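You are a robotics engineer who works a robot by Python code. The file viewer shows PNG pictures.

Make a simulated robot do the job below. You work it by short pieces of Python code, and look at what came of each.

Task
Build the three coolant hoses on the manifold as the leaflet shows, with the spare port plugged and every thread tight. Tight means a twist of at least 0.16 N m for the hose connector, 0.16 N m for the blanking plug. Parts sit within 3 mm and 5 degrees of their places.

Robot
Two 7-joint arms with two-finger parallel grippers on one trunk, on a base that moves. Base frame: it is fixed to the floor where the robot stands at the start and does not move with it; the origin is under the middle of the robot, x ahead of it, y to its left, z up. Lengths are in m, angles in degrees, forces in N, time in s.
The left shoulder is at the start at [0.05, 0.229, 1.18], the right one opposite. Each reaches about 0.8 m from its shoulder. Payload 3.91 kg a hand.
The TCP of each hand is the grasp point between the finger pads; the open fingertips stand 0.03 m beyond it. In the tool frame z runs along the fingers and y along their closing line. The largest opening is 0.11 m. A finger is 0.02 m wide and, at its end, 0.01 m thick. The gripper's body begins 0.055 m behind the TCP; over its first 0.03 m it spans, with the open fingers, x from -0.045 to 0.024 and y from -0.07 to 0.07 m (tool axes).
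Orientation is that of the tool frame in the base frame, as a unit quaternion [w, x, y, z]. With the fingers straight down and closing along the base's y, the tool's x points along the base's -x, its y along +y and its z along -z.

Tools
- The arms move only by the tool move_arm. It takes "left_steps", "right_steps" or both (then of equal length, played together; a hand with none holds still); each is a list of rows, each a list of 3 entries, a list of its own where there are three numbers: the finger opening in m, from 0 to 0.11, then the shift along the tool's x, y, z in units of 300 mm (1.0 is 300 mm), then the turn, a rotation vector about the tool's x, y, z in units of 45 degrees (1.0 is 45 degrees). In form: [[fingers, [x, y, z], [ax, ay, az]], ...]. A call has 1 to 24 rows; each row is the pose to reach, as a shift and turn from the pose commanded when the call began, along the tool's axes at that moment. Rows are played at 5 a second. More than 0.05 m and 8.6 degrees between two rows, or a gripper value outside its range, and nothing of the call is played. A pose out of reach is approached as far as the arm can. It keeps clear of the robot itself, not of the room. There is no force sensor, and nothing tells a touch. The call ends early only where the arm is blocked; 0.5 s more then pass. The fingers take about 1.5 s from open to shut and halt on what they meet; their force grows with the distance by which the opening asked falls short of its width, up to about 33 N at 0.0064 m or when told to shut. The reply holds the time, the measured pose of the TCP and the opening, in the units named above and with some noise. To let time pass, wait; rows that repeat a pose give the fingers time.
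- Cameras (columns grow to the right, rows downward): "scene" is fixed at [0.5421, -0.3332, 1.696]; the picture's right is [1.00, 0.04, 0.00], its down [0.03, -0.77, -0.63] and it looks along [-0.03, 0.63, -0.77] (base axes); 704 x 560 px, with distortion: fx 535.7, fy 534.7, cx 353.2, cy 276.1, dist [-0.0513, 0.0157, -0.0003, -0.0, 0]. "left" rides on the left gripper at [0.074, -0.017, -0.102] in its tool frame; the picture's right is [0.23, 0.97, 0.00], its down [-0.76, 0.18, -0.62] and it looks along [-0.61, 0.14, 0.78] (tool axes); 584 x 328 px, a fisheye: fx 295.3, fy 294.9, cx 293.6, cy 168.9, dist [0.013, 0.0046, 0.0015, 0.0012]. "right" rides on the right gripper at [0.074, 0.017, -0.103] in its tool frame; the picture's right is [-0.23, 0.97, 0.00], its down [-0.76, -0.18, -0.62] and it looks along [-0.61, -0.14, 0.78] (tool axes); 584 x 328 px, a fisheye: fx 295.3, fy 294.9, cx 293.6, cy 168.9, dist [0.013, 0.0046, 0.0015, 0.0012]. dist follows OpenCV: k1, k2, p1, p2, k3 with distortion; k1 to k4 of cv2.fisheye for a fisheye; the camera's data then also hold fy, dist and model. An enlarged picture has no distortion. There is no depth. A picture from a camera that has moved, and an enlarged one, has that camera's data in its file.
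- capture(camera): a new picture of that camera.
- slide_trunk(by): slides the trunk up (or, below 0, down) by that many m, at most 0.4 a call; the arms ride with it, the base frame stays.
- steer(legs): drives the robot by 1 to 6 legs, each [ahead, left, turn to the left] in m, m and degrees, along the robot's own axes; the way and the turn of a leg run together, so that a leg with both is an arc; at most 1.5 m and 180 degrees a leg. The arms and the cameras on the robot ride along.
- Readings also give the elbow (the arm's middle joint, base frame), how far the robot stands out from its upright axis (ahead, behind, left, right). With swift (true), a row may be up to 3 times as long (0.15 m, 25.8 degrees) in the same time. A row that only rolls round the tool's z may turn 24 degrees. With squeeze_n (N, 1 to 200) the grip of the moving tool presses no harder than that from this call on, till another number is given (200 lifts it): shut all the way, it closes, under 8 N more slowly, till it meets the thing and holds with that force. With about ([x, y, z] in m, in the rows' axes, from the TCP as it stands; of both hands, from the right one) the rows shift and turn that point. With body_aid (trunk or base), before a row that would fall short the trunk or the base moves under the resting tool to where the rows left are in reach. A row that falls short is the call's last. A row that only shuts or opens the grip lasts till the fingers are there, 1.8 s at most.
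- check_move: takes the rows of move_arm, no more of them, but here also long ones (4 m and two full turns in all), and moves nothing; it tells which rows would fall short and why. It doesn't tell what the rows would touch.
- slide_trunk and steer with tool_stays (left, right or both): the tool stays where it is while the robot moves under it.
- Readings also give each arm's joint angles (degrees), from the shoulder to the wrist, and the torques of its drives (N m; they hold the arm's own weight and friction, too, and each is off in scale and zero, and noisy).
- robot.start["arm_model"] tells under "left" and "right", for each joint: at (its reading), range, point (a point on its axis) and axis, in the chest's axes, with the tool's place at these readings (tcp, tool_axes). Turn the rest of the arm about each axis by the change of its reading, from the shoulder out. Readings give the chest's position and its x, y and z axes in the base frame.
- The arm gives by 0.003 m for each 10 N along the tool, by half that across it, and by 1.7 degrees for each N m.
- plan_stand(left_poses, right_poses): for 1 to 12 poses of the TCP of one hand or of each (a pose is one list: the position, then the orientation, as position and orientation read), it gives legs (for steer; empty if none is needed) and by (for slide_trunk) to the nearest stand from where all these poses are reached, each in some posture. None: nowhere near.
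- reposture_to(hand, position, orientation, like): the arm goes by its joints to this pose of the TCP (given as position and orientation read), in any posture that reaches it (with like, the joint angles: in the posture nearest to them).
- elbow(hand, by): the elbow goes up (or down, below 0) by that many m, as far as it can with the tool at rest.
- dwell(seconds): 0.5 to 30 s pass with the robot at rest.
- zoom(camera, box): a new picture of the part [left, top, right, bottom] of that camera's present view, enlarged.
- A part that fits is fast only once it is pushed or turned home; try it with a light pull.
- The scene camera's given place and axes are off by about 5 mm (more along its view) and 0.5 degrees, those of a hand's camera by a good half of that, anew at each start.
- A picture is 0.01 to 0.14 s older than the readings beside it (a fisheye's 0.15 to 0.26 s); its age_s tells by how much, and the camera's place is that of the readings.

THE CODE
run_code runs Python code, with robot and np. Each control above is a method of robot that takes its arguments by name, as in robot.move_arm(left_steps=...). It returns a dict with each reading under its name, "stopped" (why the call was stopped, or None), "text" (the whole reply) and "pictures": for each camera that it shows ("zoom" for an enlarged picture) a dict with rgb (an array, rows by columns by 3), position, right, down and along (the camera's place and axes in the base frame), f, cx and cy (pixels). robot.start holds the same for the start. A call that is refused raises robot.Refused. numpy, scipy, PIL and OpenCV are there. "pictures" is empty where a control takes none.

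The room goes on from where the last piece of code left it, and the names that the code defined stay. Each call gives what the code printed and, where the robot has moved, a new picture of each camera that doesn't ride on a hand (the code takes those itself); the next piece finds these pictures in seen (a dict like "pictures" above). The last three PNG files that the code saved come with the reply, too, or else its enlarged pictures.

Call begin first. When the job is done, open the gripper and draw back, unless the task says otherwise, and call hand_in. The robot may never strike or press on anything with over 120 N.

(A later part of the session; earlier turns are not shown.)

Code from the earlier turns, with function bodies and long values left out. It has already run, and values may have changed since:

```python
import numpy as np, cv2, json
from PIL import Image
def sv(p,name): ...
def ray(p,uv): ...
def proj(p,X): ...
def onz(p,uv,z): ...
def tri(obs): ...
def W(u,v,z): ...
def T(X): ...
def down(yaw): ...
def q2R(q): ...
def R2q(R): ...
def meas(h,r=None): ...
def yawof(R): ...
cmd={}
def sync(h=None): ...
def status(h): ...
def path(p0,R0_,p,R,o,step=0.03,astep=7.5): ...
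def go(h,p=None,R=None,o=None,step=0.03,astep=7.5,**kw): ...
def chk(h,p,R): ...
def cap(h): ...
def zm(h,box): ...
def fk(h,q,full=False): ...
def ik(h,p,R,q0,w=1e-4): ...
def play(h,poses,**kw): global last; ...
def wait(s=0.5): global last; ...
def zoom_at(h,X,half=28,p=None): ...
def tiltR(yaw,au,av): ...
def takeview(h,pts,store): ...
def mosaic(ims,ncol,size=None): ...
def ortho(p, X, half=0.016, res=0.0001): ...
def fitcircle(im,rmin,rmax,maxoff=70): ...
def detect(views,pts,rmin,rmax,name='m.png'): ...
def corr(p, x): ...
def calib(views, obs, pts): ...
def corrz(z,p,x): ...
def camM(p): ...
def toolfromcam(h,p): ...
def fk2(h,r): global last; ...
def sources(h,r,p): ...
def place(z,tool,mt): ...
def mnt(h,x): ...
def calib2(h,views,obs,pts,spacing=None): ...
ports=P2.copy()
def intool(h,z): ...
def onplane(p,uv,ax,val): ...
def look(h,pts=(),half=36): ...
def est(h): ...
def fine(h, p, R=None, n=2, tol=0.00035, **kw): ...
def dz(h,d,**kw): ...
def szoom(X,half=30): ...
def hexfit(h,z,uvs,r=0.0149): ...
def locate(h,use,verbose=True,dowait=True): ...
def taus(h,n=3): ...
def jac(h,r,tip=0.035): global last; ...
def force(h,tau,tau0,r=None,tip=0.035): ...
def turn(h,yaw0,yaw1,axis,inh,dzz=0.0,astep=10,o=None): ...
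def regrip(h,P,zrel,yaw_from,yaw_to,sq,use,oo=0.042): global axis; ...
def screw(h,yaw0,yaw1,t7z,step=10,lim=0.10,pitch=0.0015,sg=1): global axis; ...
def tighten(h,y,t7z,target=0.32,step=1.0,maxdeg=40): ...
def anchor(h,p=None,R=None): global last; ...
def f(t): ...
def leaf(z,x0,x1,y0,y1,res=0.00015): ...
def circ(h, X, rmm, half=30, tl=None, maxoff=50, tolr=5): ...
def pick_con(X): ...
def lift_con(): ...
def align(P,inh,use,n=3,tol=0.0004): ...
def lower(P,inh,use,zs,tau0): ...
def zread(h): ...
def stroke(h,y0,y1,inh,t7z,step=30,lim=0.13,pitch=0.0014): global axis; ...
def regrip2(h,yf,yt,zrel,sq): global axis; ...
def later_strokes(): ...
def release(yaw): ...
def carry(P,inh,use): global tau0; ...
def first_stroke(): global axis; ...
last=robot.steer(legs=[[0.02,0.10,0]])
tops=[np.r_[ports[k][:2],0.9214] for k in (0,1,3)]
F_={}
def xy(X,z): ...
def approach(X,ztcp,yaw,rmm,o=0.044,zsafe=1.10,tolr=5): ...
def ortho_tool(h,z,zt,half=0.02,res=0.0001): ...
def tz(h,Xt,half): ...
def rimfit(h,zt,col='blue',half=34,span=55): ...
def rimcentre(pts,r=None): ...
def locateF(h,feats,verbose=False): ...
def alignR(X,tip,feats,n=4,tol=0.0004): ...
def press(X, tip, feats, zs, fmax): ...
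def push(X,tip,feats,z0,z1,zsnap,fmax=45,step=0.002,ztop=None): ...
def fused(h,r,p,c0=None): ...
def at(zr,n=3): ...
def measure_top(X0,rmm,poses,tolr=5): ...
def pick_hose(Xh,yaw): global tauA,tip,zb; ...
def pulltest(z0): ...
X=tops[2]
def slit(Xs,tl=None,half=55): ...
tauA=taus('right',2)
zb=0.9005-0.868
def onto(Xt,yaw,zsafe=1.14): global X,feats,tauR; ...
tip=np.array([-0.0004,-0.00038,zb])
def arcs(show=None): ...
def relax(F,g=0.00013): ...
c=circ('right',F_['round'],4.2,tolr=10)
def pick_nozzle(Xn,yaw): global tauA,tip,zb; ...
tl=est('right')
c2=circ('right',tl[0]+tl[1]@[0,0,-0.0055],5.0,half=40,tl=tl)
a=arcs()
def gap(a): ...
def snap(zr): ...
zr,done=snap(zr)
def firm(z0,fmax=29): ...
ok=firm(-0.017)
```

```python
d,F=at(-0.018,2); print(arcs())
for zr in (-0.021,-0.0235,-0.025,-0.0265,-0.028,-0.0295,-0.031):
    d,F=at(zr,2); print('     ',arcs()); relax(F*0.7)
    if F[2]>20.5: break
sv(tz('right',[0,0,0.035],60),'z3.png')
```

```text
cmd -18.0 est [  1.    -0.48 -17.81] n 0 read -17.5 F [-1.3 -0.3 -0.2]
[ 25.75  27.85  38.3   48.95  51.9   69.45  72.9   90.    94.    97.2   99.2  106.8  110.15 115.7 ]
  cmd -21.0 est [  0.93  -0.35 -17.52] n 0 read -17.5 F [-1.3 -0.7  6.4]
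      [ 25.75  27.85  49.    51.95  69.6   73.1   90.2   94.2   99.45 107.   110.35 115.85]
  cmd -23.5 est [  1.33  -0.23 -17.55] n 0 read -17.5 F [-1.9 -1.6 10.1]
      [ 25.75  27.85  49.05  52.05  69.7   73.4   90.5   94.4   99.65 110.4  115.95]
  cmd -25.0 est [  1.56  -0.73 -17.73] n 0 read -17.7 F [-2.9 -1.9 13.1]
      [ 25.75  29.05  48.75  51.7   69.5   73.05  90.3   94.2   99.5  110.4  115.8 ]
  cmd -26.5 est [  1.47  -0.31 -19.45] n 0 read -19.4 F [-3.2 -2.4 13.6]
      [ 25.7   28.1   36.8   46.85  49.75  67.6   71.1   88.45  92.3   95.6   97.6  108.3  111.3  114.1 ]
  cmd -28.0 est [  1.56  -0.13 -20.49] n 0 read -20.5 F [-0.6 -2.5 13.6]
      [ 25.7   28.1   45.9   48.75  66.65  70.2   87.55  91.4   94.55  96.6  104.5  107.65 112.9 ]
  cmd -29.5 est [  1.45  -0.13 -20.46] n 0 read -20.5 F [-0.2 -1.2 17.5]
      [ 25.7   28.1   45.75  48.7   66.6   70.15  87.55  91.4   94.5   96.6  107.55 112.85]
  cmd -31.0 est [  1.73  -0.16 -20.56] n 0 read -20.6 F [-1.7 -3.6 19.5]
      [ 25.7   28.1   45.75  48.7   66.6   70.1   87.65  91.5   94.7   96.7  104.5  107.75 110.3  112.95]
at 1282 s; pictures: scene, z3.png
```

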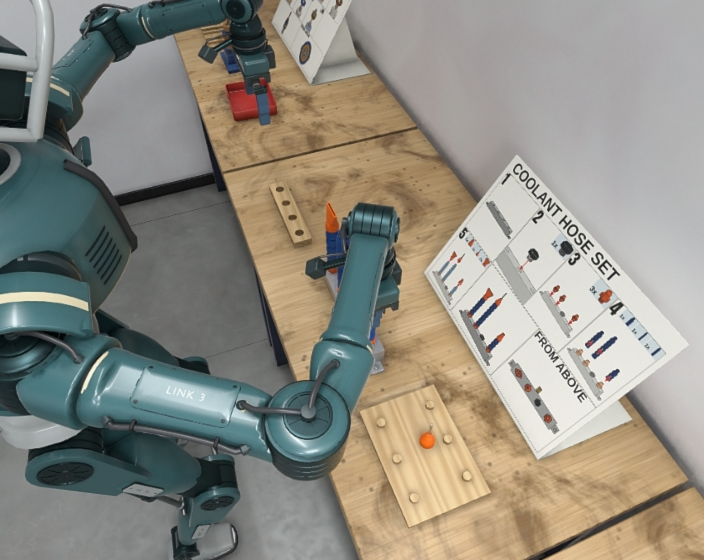

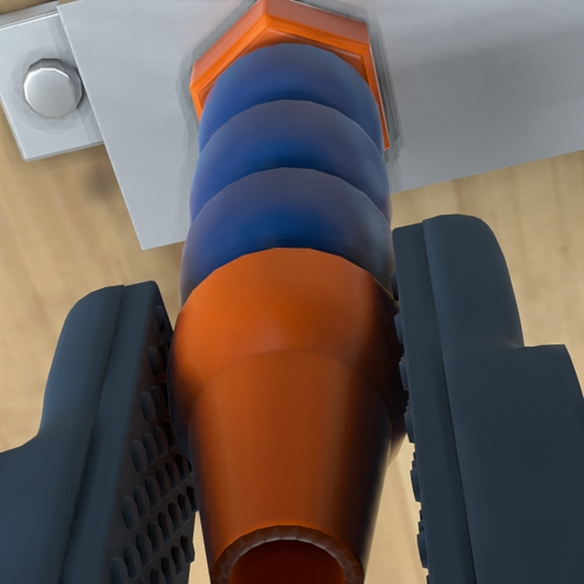

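```python
d,F=at(-0.026,1); relax(F); d,F=at(-0.0218,2); relax(F); print(arcs())
go('right',o=0.044); wait(0.5); print(arcs()); sv(tz('right',[0,0,0.03],70),'z1.png')
dz('right',0.06,step=0.012); dz('right',0.05)
Xn=F_['needle']
go('right',xy(Xn,1.10),down(-20)); anchor('right',xy(Xn,0.99),down(-20)); wait(0.5)
v=look('right',[Xn-[0,0,0.035]],55); sv(v['z'][0],'z2.png')
c=circ('right',Xn,1.9,half=20,tolr=8); print(T(c['X']),c['r'],c['fr'],T(Xn)); Image.fromarray(c['im']).save('z3.png')
```

```text
cmd -26.0 est [  1.13  -0.71 -20.56] n 0 read -20.6 F [1.2 0.3 8.9]
  cmd -21.8 est [  0.73  -0.72 -21.71] n 0 read -21.6 F [3.  2.  1.7]
[ 25.7   28.1   45.45  48.3   65.9   69.4   86.35  88.35  90.35  95.45 103.05 106.25 108.65 111.75]
[ 24.7   26.9   44.35  47.05  64.75  68.1   85.15  88.3   91.35  95.7  103.15 106.45 111.9 ]
[ 0.6088 -0.2486  0.936 ] 1.7926879339247552 0.6416666666666667 [ 0.6085 -0.2488  0.936 ]
at 1292 s; pictures: scene, z1.png, z2.png, z3.png
```

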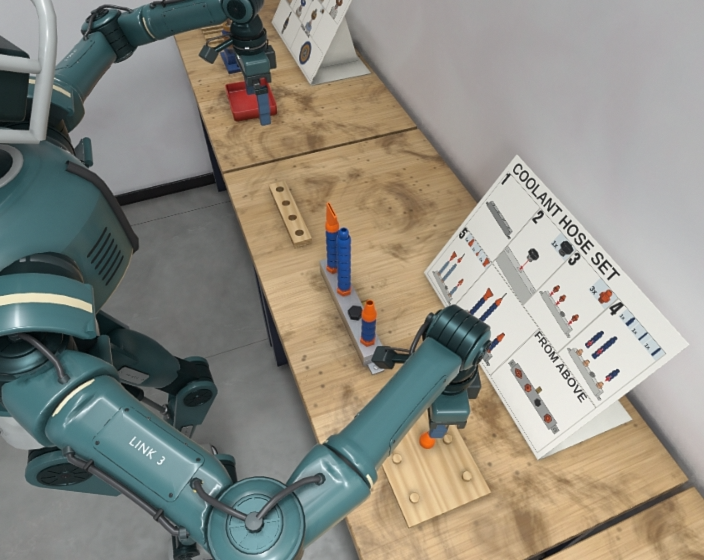

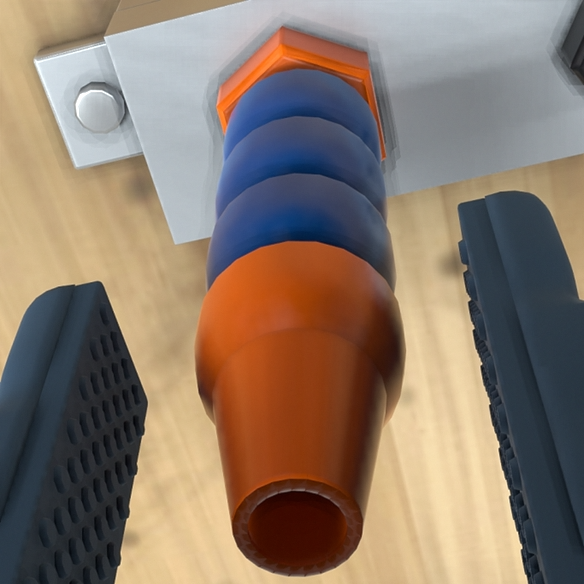

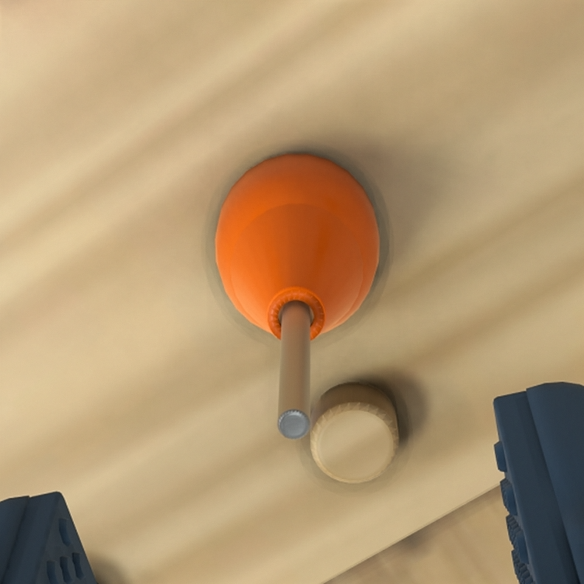

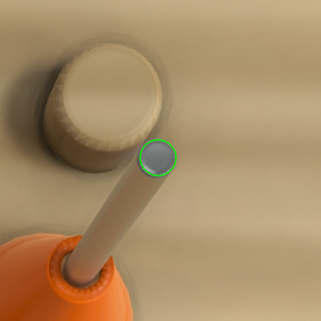

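```python
pick_nozzle((c['X']+Xn)/2,-20)
zr,F=onto(xy(tops[1]+W(-0.0003,0,0),1.0617),-90,zsafe=1.15)
a=arcs(); print(a); sv(tz('right',[0,0,0.035],60),'z3.png')
```

```text
rim in tool (array([-1.0528, -0.1124]), 12.68, np.float64(0.03070511035497416)) (array([-1.0978, -0.1126]), np.float64(12.72142945703721), np.float64(0.030510170836870222))
rim in tool (array([0.0765, 0.0379]), 12.68, np.float64(0.03167956134166713)) (array([0.0803, 0.0379]), np.float64(12.676513704796449), np.float64(0.03167856979306547))
opening 0.0245
[-0.5 -0.1  0.3]
lifted (array([-0.0066, -0.5523]), 12.68, np.float64(0.03509060701585571)) (array([-0.1041, -0.5548]), np.float64(12.764742156830046), np.float64(0.03235887973792227))
ball seen [ 0.1268 -0.1905  0.    ] 4.453678638127643 1.0
mean off [ 0.0516 -0.1252]
right t 1315.0 uvz [0.5833 0.0721 1.0955] yaw -90.00 tilt [ 0.16 -0.03] open 0.0245 err mm [-0.68  0.75 -0.7 ] 
   q [101.3, 16.4, -90.8, 82.7, -79.6, 93.7, -23.2] tau [12.34, -0.19, 9.64, 0.48, 0.06, -0.17, -0.01]
  cmd 1.0 est [-0.4  -1.05  1.25] n 0 read 1.7 F [0.1 0.4 0.4]
  cmd -1.0 est [-1.27  0.67 -0.79] n 0 read -0.4 F [0.  0.2 0.4]
  cmd -3.0 est [-0.08 -0.12 -2.9 ] n 0 read -2.7 F [0.  0.2 0.4]
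  cmd -6.0 est [-0.34 -0.37 -5.97] n 0 read -5.9 F [-0.2 -1.5  2.6]
[ 33.    35.55  39.15  60.9   64.    81.2   84.95 101.65 105.95 121.95]
at 1321 s; pictures: scene, z1.png, z2.png, z3.png
```

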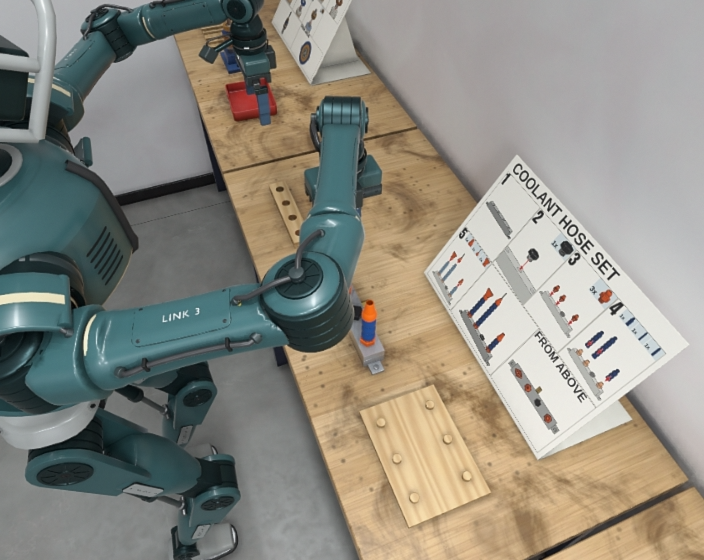

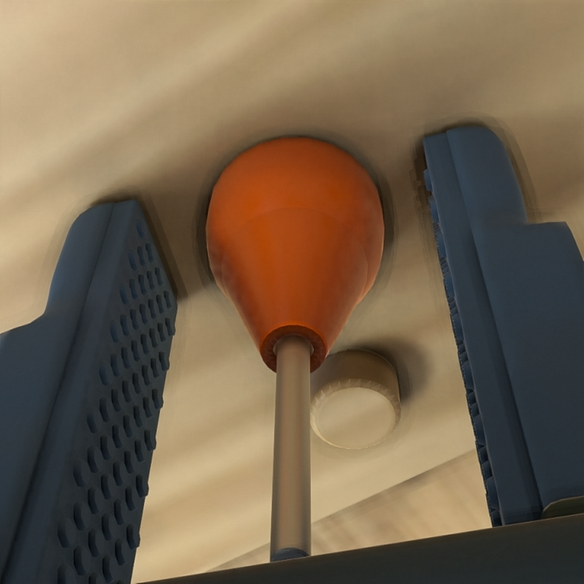

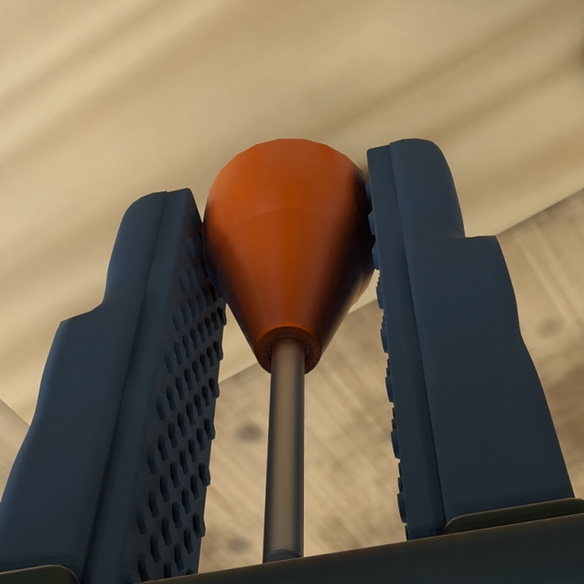

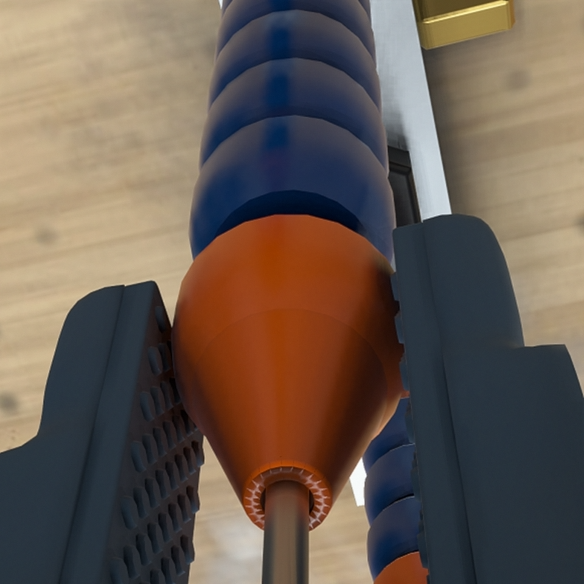

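```python
def snap(zr):
    for i in range(18):
        zr-=0.0012
        d,F=at(zr,2); a=arcs(); g=gap(a); print('      gap',g,a[(a>28)&(a<86)]); relax(F*0.8)
        if d[2]<-0.0115 and F[2]>18.5: return zr,True
        if F[2]>23 or np.hypot(F[0],F[1])>7 or a[a>28][0]<32: return zr,False
    return zr,False
relax(F)
zr,done=snap(zr); print(done)
if done:
    d,F=at(-0.017,1); relax(F); d,F=at(-0.0145,2); relax(F)
    ok=pulltest(-0.0135); print(ok,gap(arcs()))
sv(tz('right',[0,0,0.035],60),'z3.png')
```

```text
cmd -7.2 est [-0.2  -0.76 -7.17] n 0 read -7.1 F [ 0.  -1.   4.3]
      gap 7.5 [33.   35.5  38.55 60.2  63.35 80.5  84.25]
  cmd -8.4 est [-0.06  0.02 -8.  ] n 0 read -7.5 F [-0.7 -3.1  4.7]
      gap 7.3 [33.  35.5 38.2 59.9 62.9 80.3 84. ]
  cmd -9.6 est [ 0.03  0.06 -7.69] n 0 read -7.7 F [-1.  -3.7  7. ]
      gap 7.0 [33.   35.5  37.95 59.6  62.65 80.  ]
  cmd -10.8 est [ 0.54 -0.57 -7.54] n 0 read -7.5 F [-1.1 -1.   9. ]
      gap 6.45 [33.   35.45 37.6  59.2  62.25 79.45 83.05]
  cmd -12.0 est [ 0.18 -0.27 -6.96] n 0 read -7.0 F [-0.3 -1.5 11.1]
      gap 6.05 [33.   37.35 58.9  61.9  79.05 82.65]
  cmd -13.2 est [ 0.19 -0.27 -6.96] n 0 read -7.0 F [-0.3 -1.3 11.1]
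      gap 6.05 [33.   37.35 58.9  61.9  79.05 82.75]
  cmd -14.4 est [ 0.08 -0.67 -8.13] n 0 read -8.1 F [-0.6 -1.7 12.9]
      gap 5.05 [33.   36.45 57.9  60.9  78.05 81.65]
  cmd -15.6 est [ 0.69 -0.2  -8.45] n 0 read -8.4 F [-1.4 -1.6 14.4]
      gap 4.65 [33.   36.1  57.55 60.55 77.65 81.25]
  cmd -16.8 est [ 0.65 -0.19 -9.59] n 0 read -9.6 F [-1.9 -1.9 16.1]
      gap 4.25 [32.95 35.65 57.1  60.05 77.2  80.75]
  cmd -18.0 est [  0.18   0.01 -12.24] n 0 read -12.2 F [-0.4 -2.1 12.5]
      gap 1.4 [32.95 35.5  54.25 57.15 74.35 77.9 ]
  cmd -19.2 est [  0.33  -0.39 -13.35] n 0 read -13.3 F [-0.4 -2.1 13.4]
      gap 0.6 [32.95 35.5  53.4  56.3  73.55 77.  ]
  cmd -20.4 est [  0.69  -0.38 -13.37] n 0 read -13.4 F [-1.4 -1.8 14.4]
      gap -0.15 [32.95 35.55 52.7  55.6  72.8  76.2 ]
  cmd -21.6 est [  0.65  -0.09 -13.44] n 0 read -13.4 F [-1.  -2.4 16.7]
      gap -0.35 [32.95 35.5  52.55 55.4  72.6  76.05]
  cmd -22.8 est [  0.49  -0.8  -13.46] n 0 read -13.5 F [ 0.2 -0.8 17.9]
      gap -0.5 [32.9  35.5  52.45 55.25 72.4  75.8 ]
  cmd -24.0 est [  0.6   -0.54 -13.48] n 0 read -13.5 F [ 0.  -1.3 20.3]
      gap -0.7 [32.9  35.5  52.35 55.1  72.2  75.65]
True
  cmd -17.0 est [ -0.22  -0.66 -14.23] n 0 read -14.2 F [0.8 0.4 5.9]
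  cmd -14.5 est [  0.08  -0.77 -14.11] n 0 read -13.5 F [0.6 0.1 2.6]
  cmd -13.5 est [ -0.17  -0.71 -13.5 ] n 0 read -13.5 F [ 0.3 -0.   0.4]
  cmd -12.8 est [  0.07  -1.22 -13.04] n 0 read -13.4 F [ 0.1  0.1 -2.4]
  cmd -12.1 est [ -0.07  -0.65 -12.68] n 0 read -13.6 F [-1.  -0.  -2.7]
  cmd -11.4 est [ -0.07  -0.68 -13.56] n 0 read -13.6 F [-1.   0.1 -2.8]
  cmd -10.7 est [  0.01  -0.94 -13.54] n 0 read -13.5 F [-0.9 -0.  -5.8]
holds
True 0.45
at 1356 s; pictures: scene, z3.png
```

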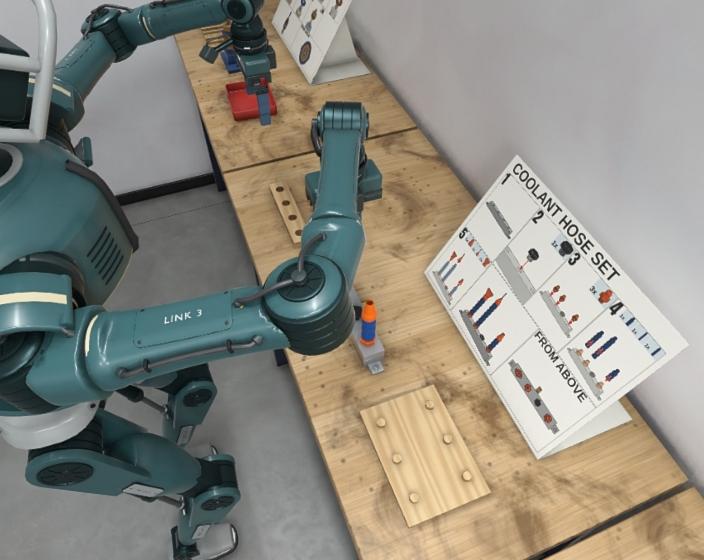

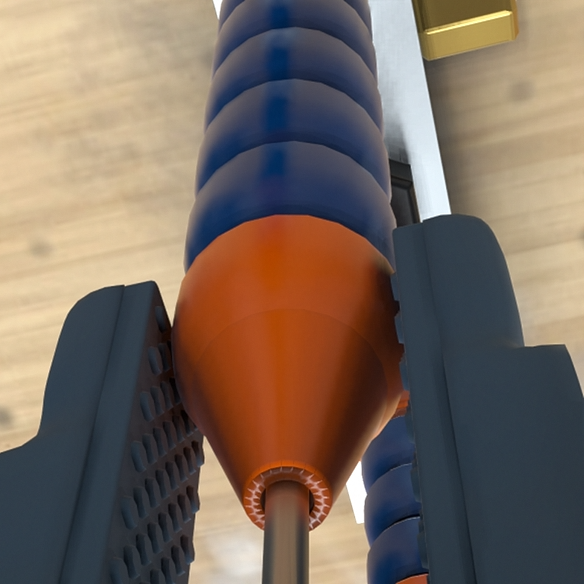

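```python
d,F=at(-0.018,1); relax(F); d,F=at(-0.0225,2); print(gap(arcs())); d,F=at(-0.018,1); relax(F); d,F=at(-0.0142,2); relax(F)
go('right',o=0.046); wait(0.5); print(arcs())
dz('right',0.07,step=0.012); dz('right',0.04); status('right')
anchor('right',xy(tops[1],1.19),down(-90))
ob={'needle':[],'round':[],'flat':[]}
for (v_,yw) in [(0.04,0),(0.04,-175)]:
    go('right',W(0.584,v_,1.19),down(yw),o=0.11); wait(0.6)
    c=circ('right',xy(tops[2],1.0065),5.0); print('round',T(c['X']),c['r'],c['fr']); ob['round'].append((c['z'],c['uv']))
    c=circ('right',xy(tops[1],1.1165),1.9,half=20,tolr=6); print('needle',T(c['X']),c['r'],c['fr']); ob['needle'].append((c['z'],c['uv']))
    Xs4,ang,im,tl=slit(xy(tops[0],1.055))
for n in ('round','needle'):
    Xt,e=tri(ob[n]); print(n,T(Xt)*1000,e)
print([T(t)*1000 for t in tops])
go('right',R=down(-90)); go('right',W(0.50,-0.22,1.19),down(-20)); go('right',W(0.43,-0.28,1.15),down(-20))
sv(zm('scene',[290,170,410,385]),'z1.png')
```

```text
cmd -18.0 est [  0.38  -0.38 -13.74] n 0 read -13.7 F [-1.3 -1.3  9.7]
  cmd -22.5 est [  0.91  -0.51 -13.86] n 0 read -13.9 F [-2.  -2.6 16.8]
-0.5
  cmd -18.0 est [  0.76  -0.7  -13.86] n 0 read -13.9 F [-1.1 -1.5  7.7]
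  cmd -14.2 est [  0.13  -0.58 -14.05] n 0 read -13.8 F [-0.1 -0.3  5. ]
[ 31.9   34.4   51.7   54.45  72.05  75.4   92.3  112.6 ]
right t 1366.9 uvz [0.5814 0.0704 1.1894] yaw -90.00 tilt [ 0.16 -0.03] open 0.0463 err mm [-1.97  0.42 -0.6 ] 
   q [109.0, 14.2, -85.4, 75.8, -74.1, 103.1, -25.7] tau [11.87, 0.05, 8.8, 1.09, 0.09, -0.19, -0.09]
round [ 0.5849 -0.0489  1.0065] 4.951662528385955 1.0
needle [0.5839 0.0717 1.1165] 1.8442304880453904 0.7083333333333334
slit [ 583.61  131.54 1055.  ] size [ 16. 336.] angle 0.25
round [ 0.584  -0.0487  1.0065] 4.996580587863369 0.975
needle [0.5827 0.072  1.1165] 2.0105613563492515 0.65
slit [ 582.5   131.94 1055.  ] size [ 16. 336.] angle 0.29
round [ 584.4508  -48.2583 1008.2174] [0.01 0.01]
needle [ 583.2933   71.6012 1117.9827] [0.05 0.05]
[array([583.3989, 131.5416, 921.4   ]), array([583.7707,  71.5431, 921.4   ]), array([584.5127, -48.4568, 921.4   ])]
at 1383 s; pictures: scene, z1.png
```

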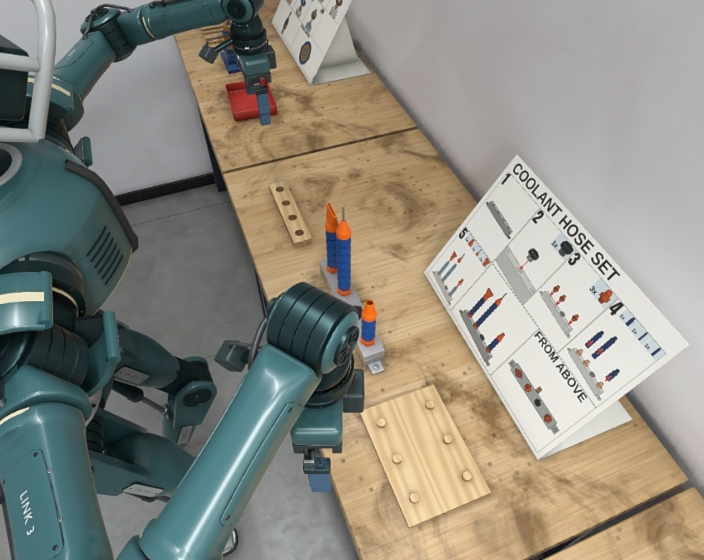

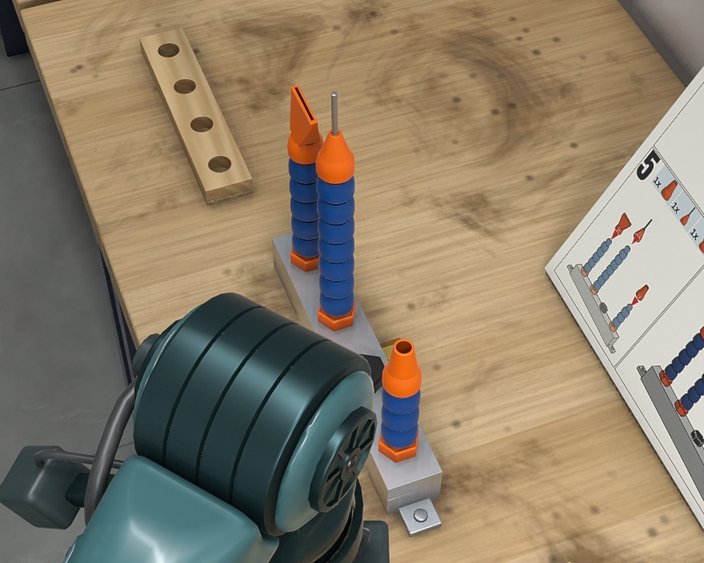

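```python
go('right',W(0.44,-0.36,1.15),down(-30)); wait(2.0); status('right'); status('left')
ims=[szoom(ports[0]+[0,0,0.015],26)['rgb'],szoom(ports[1]+[0,0,0.015],26)['rgb'],szoom(ports[2]+[0,0,0.01],24)['rgb'],szoom(ports[3]+[0,0,0.015],26)['rgb']]
Image.fromarray(mosaic(ims,2)).save('m.png')
sv(zm('scene',[290,190,410,385]),'z1.png')
```

```text
right t 1386.3 uvz [ 0.4384 -0.3584  1.1491] yaw -29.88 tilt [-0.05 -0.1 ] open 0.1101 err mm [-1.58  1.61 -0.9 ] 
   q [110.5, 88.4, -85.5, 107.4, -81.6, 113.6, -129.2] tau [5.82, -4.51, 8.54, 1.32, 0.06, -0.12, -0.13]
left t 1386.3 uvz [0.5372 0.461  1.0995] yaw -0.16 tilt [-0.02 -0.11] open 0.1098 err mm [ 0.39  0.16 -1.2 ] 
   q [86.9, 66.6, -70.6, 101.2, 92.1, -106.4, 34.4] tau [10.27, 0.82, 6.51, 0.37, 0.01, 0.02, 0.04]
at 1386 s; pictures: scene, m.png, z1.png
```

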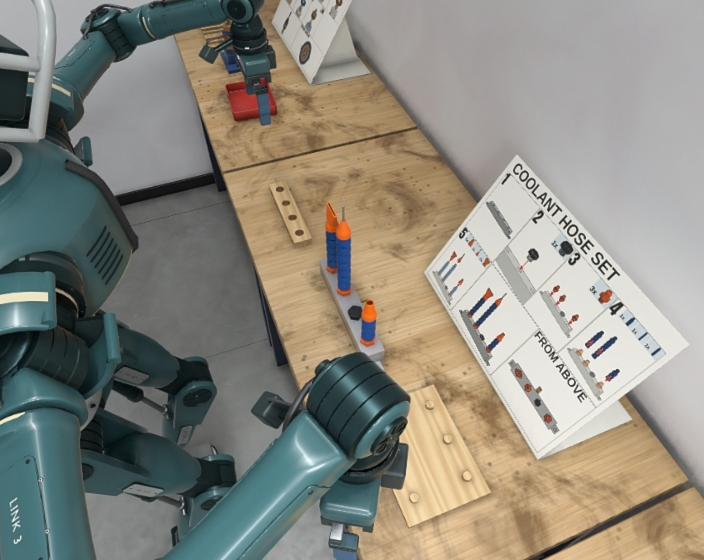

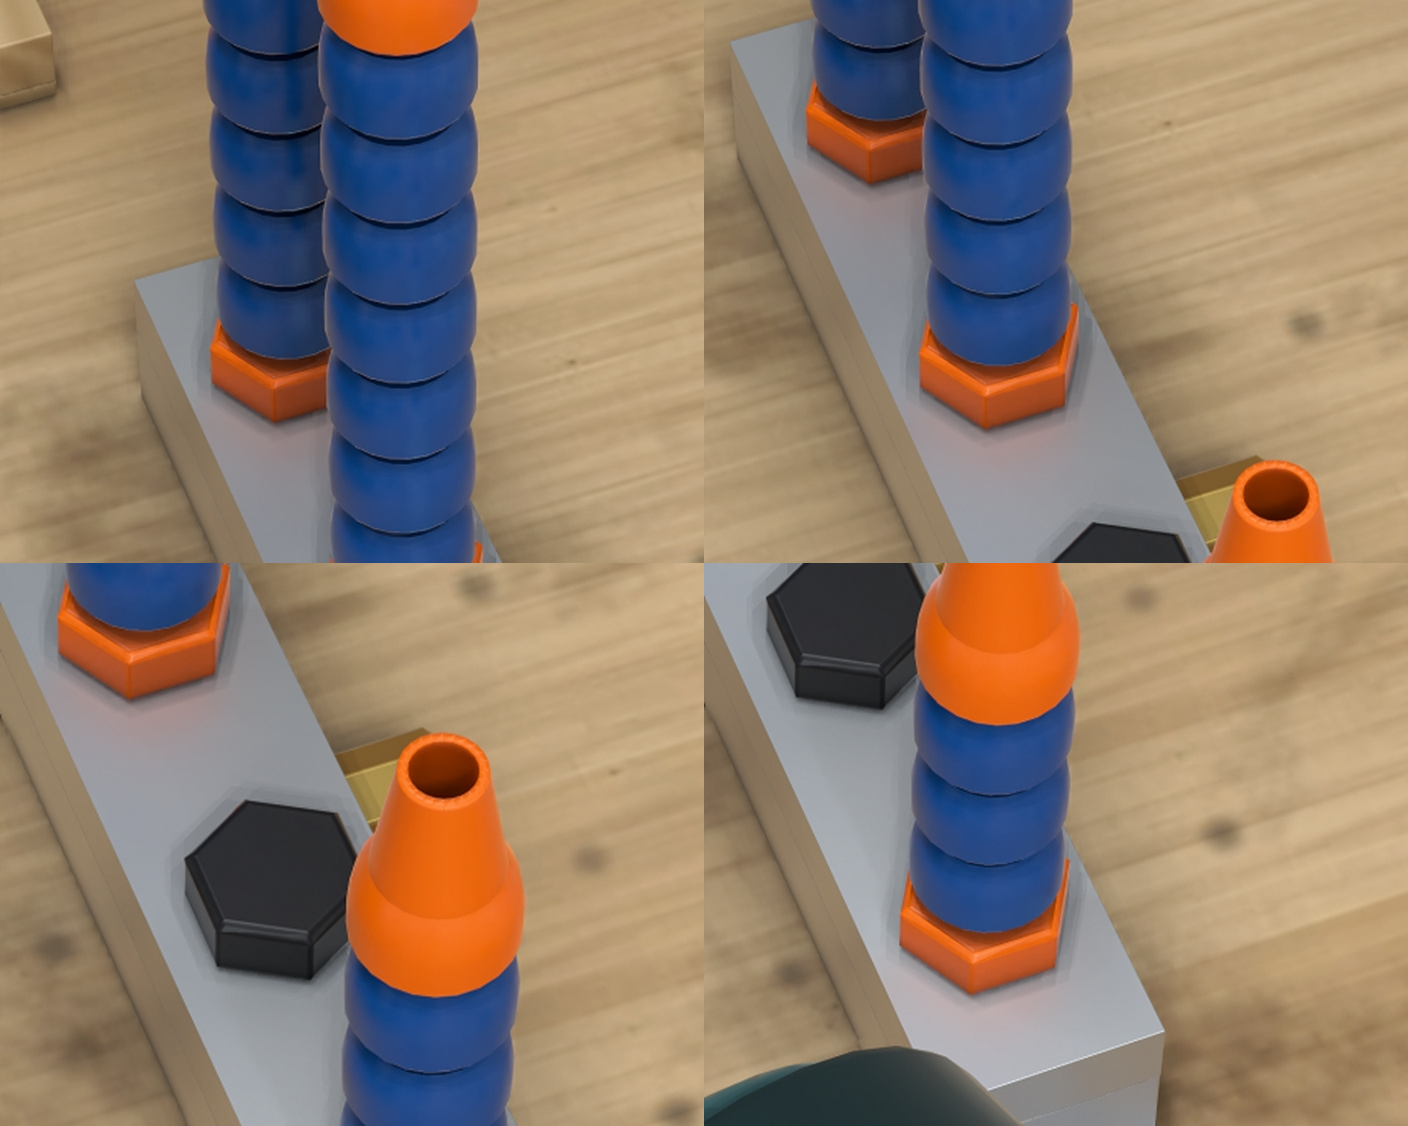

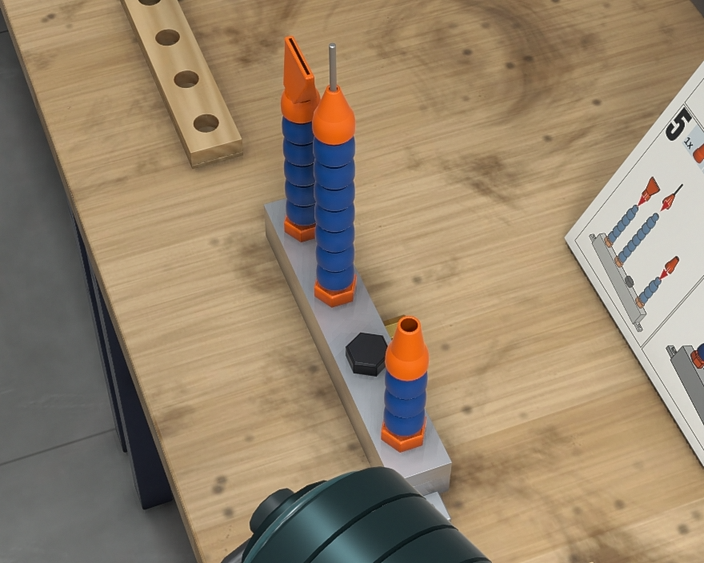

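Request:
hand_in()

```text
Handed in.
```

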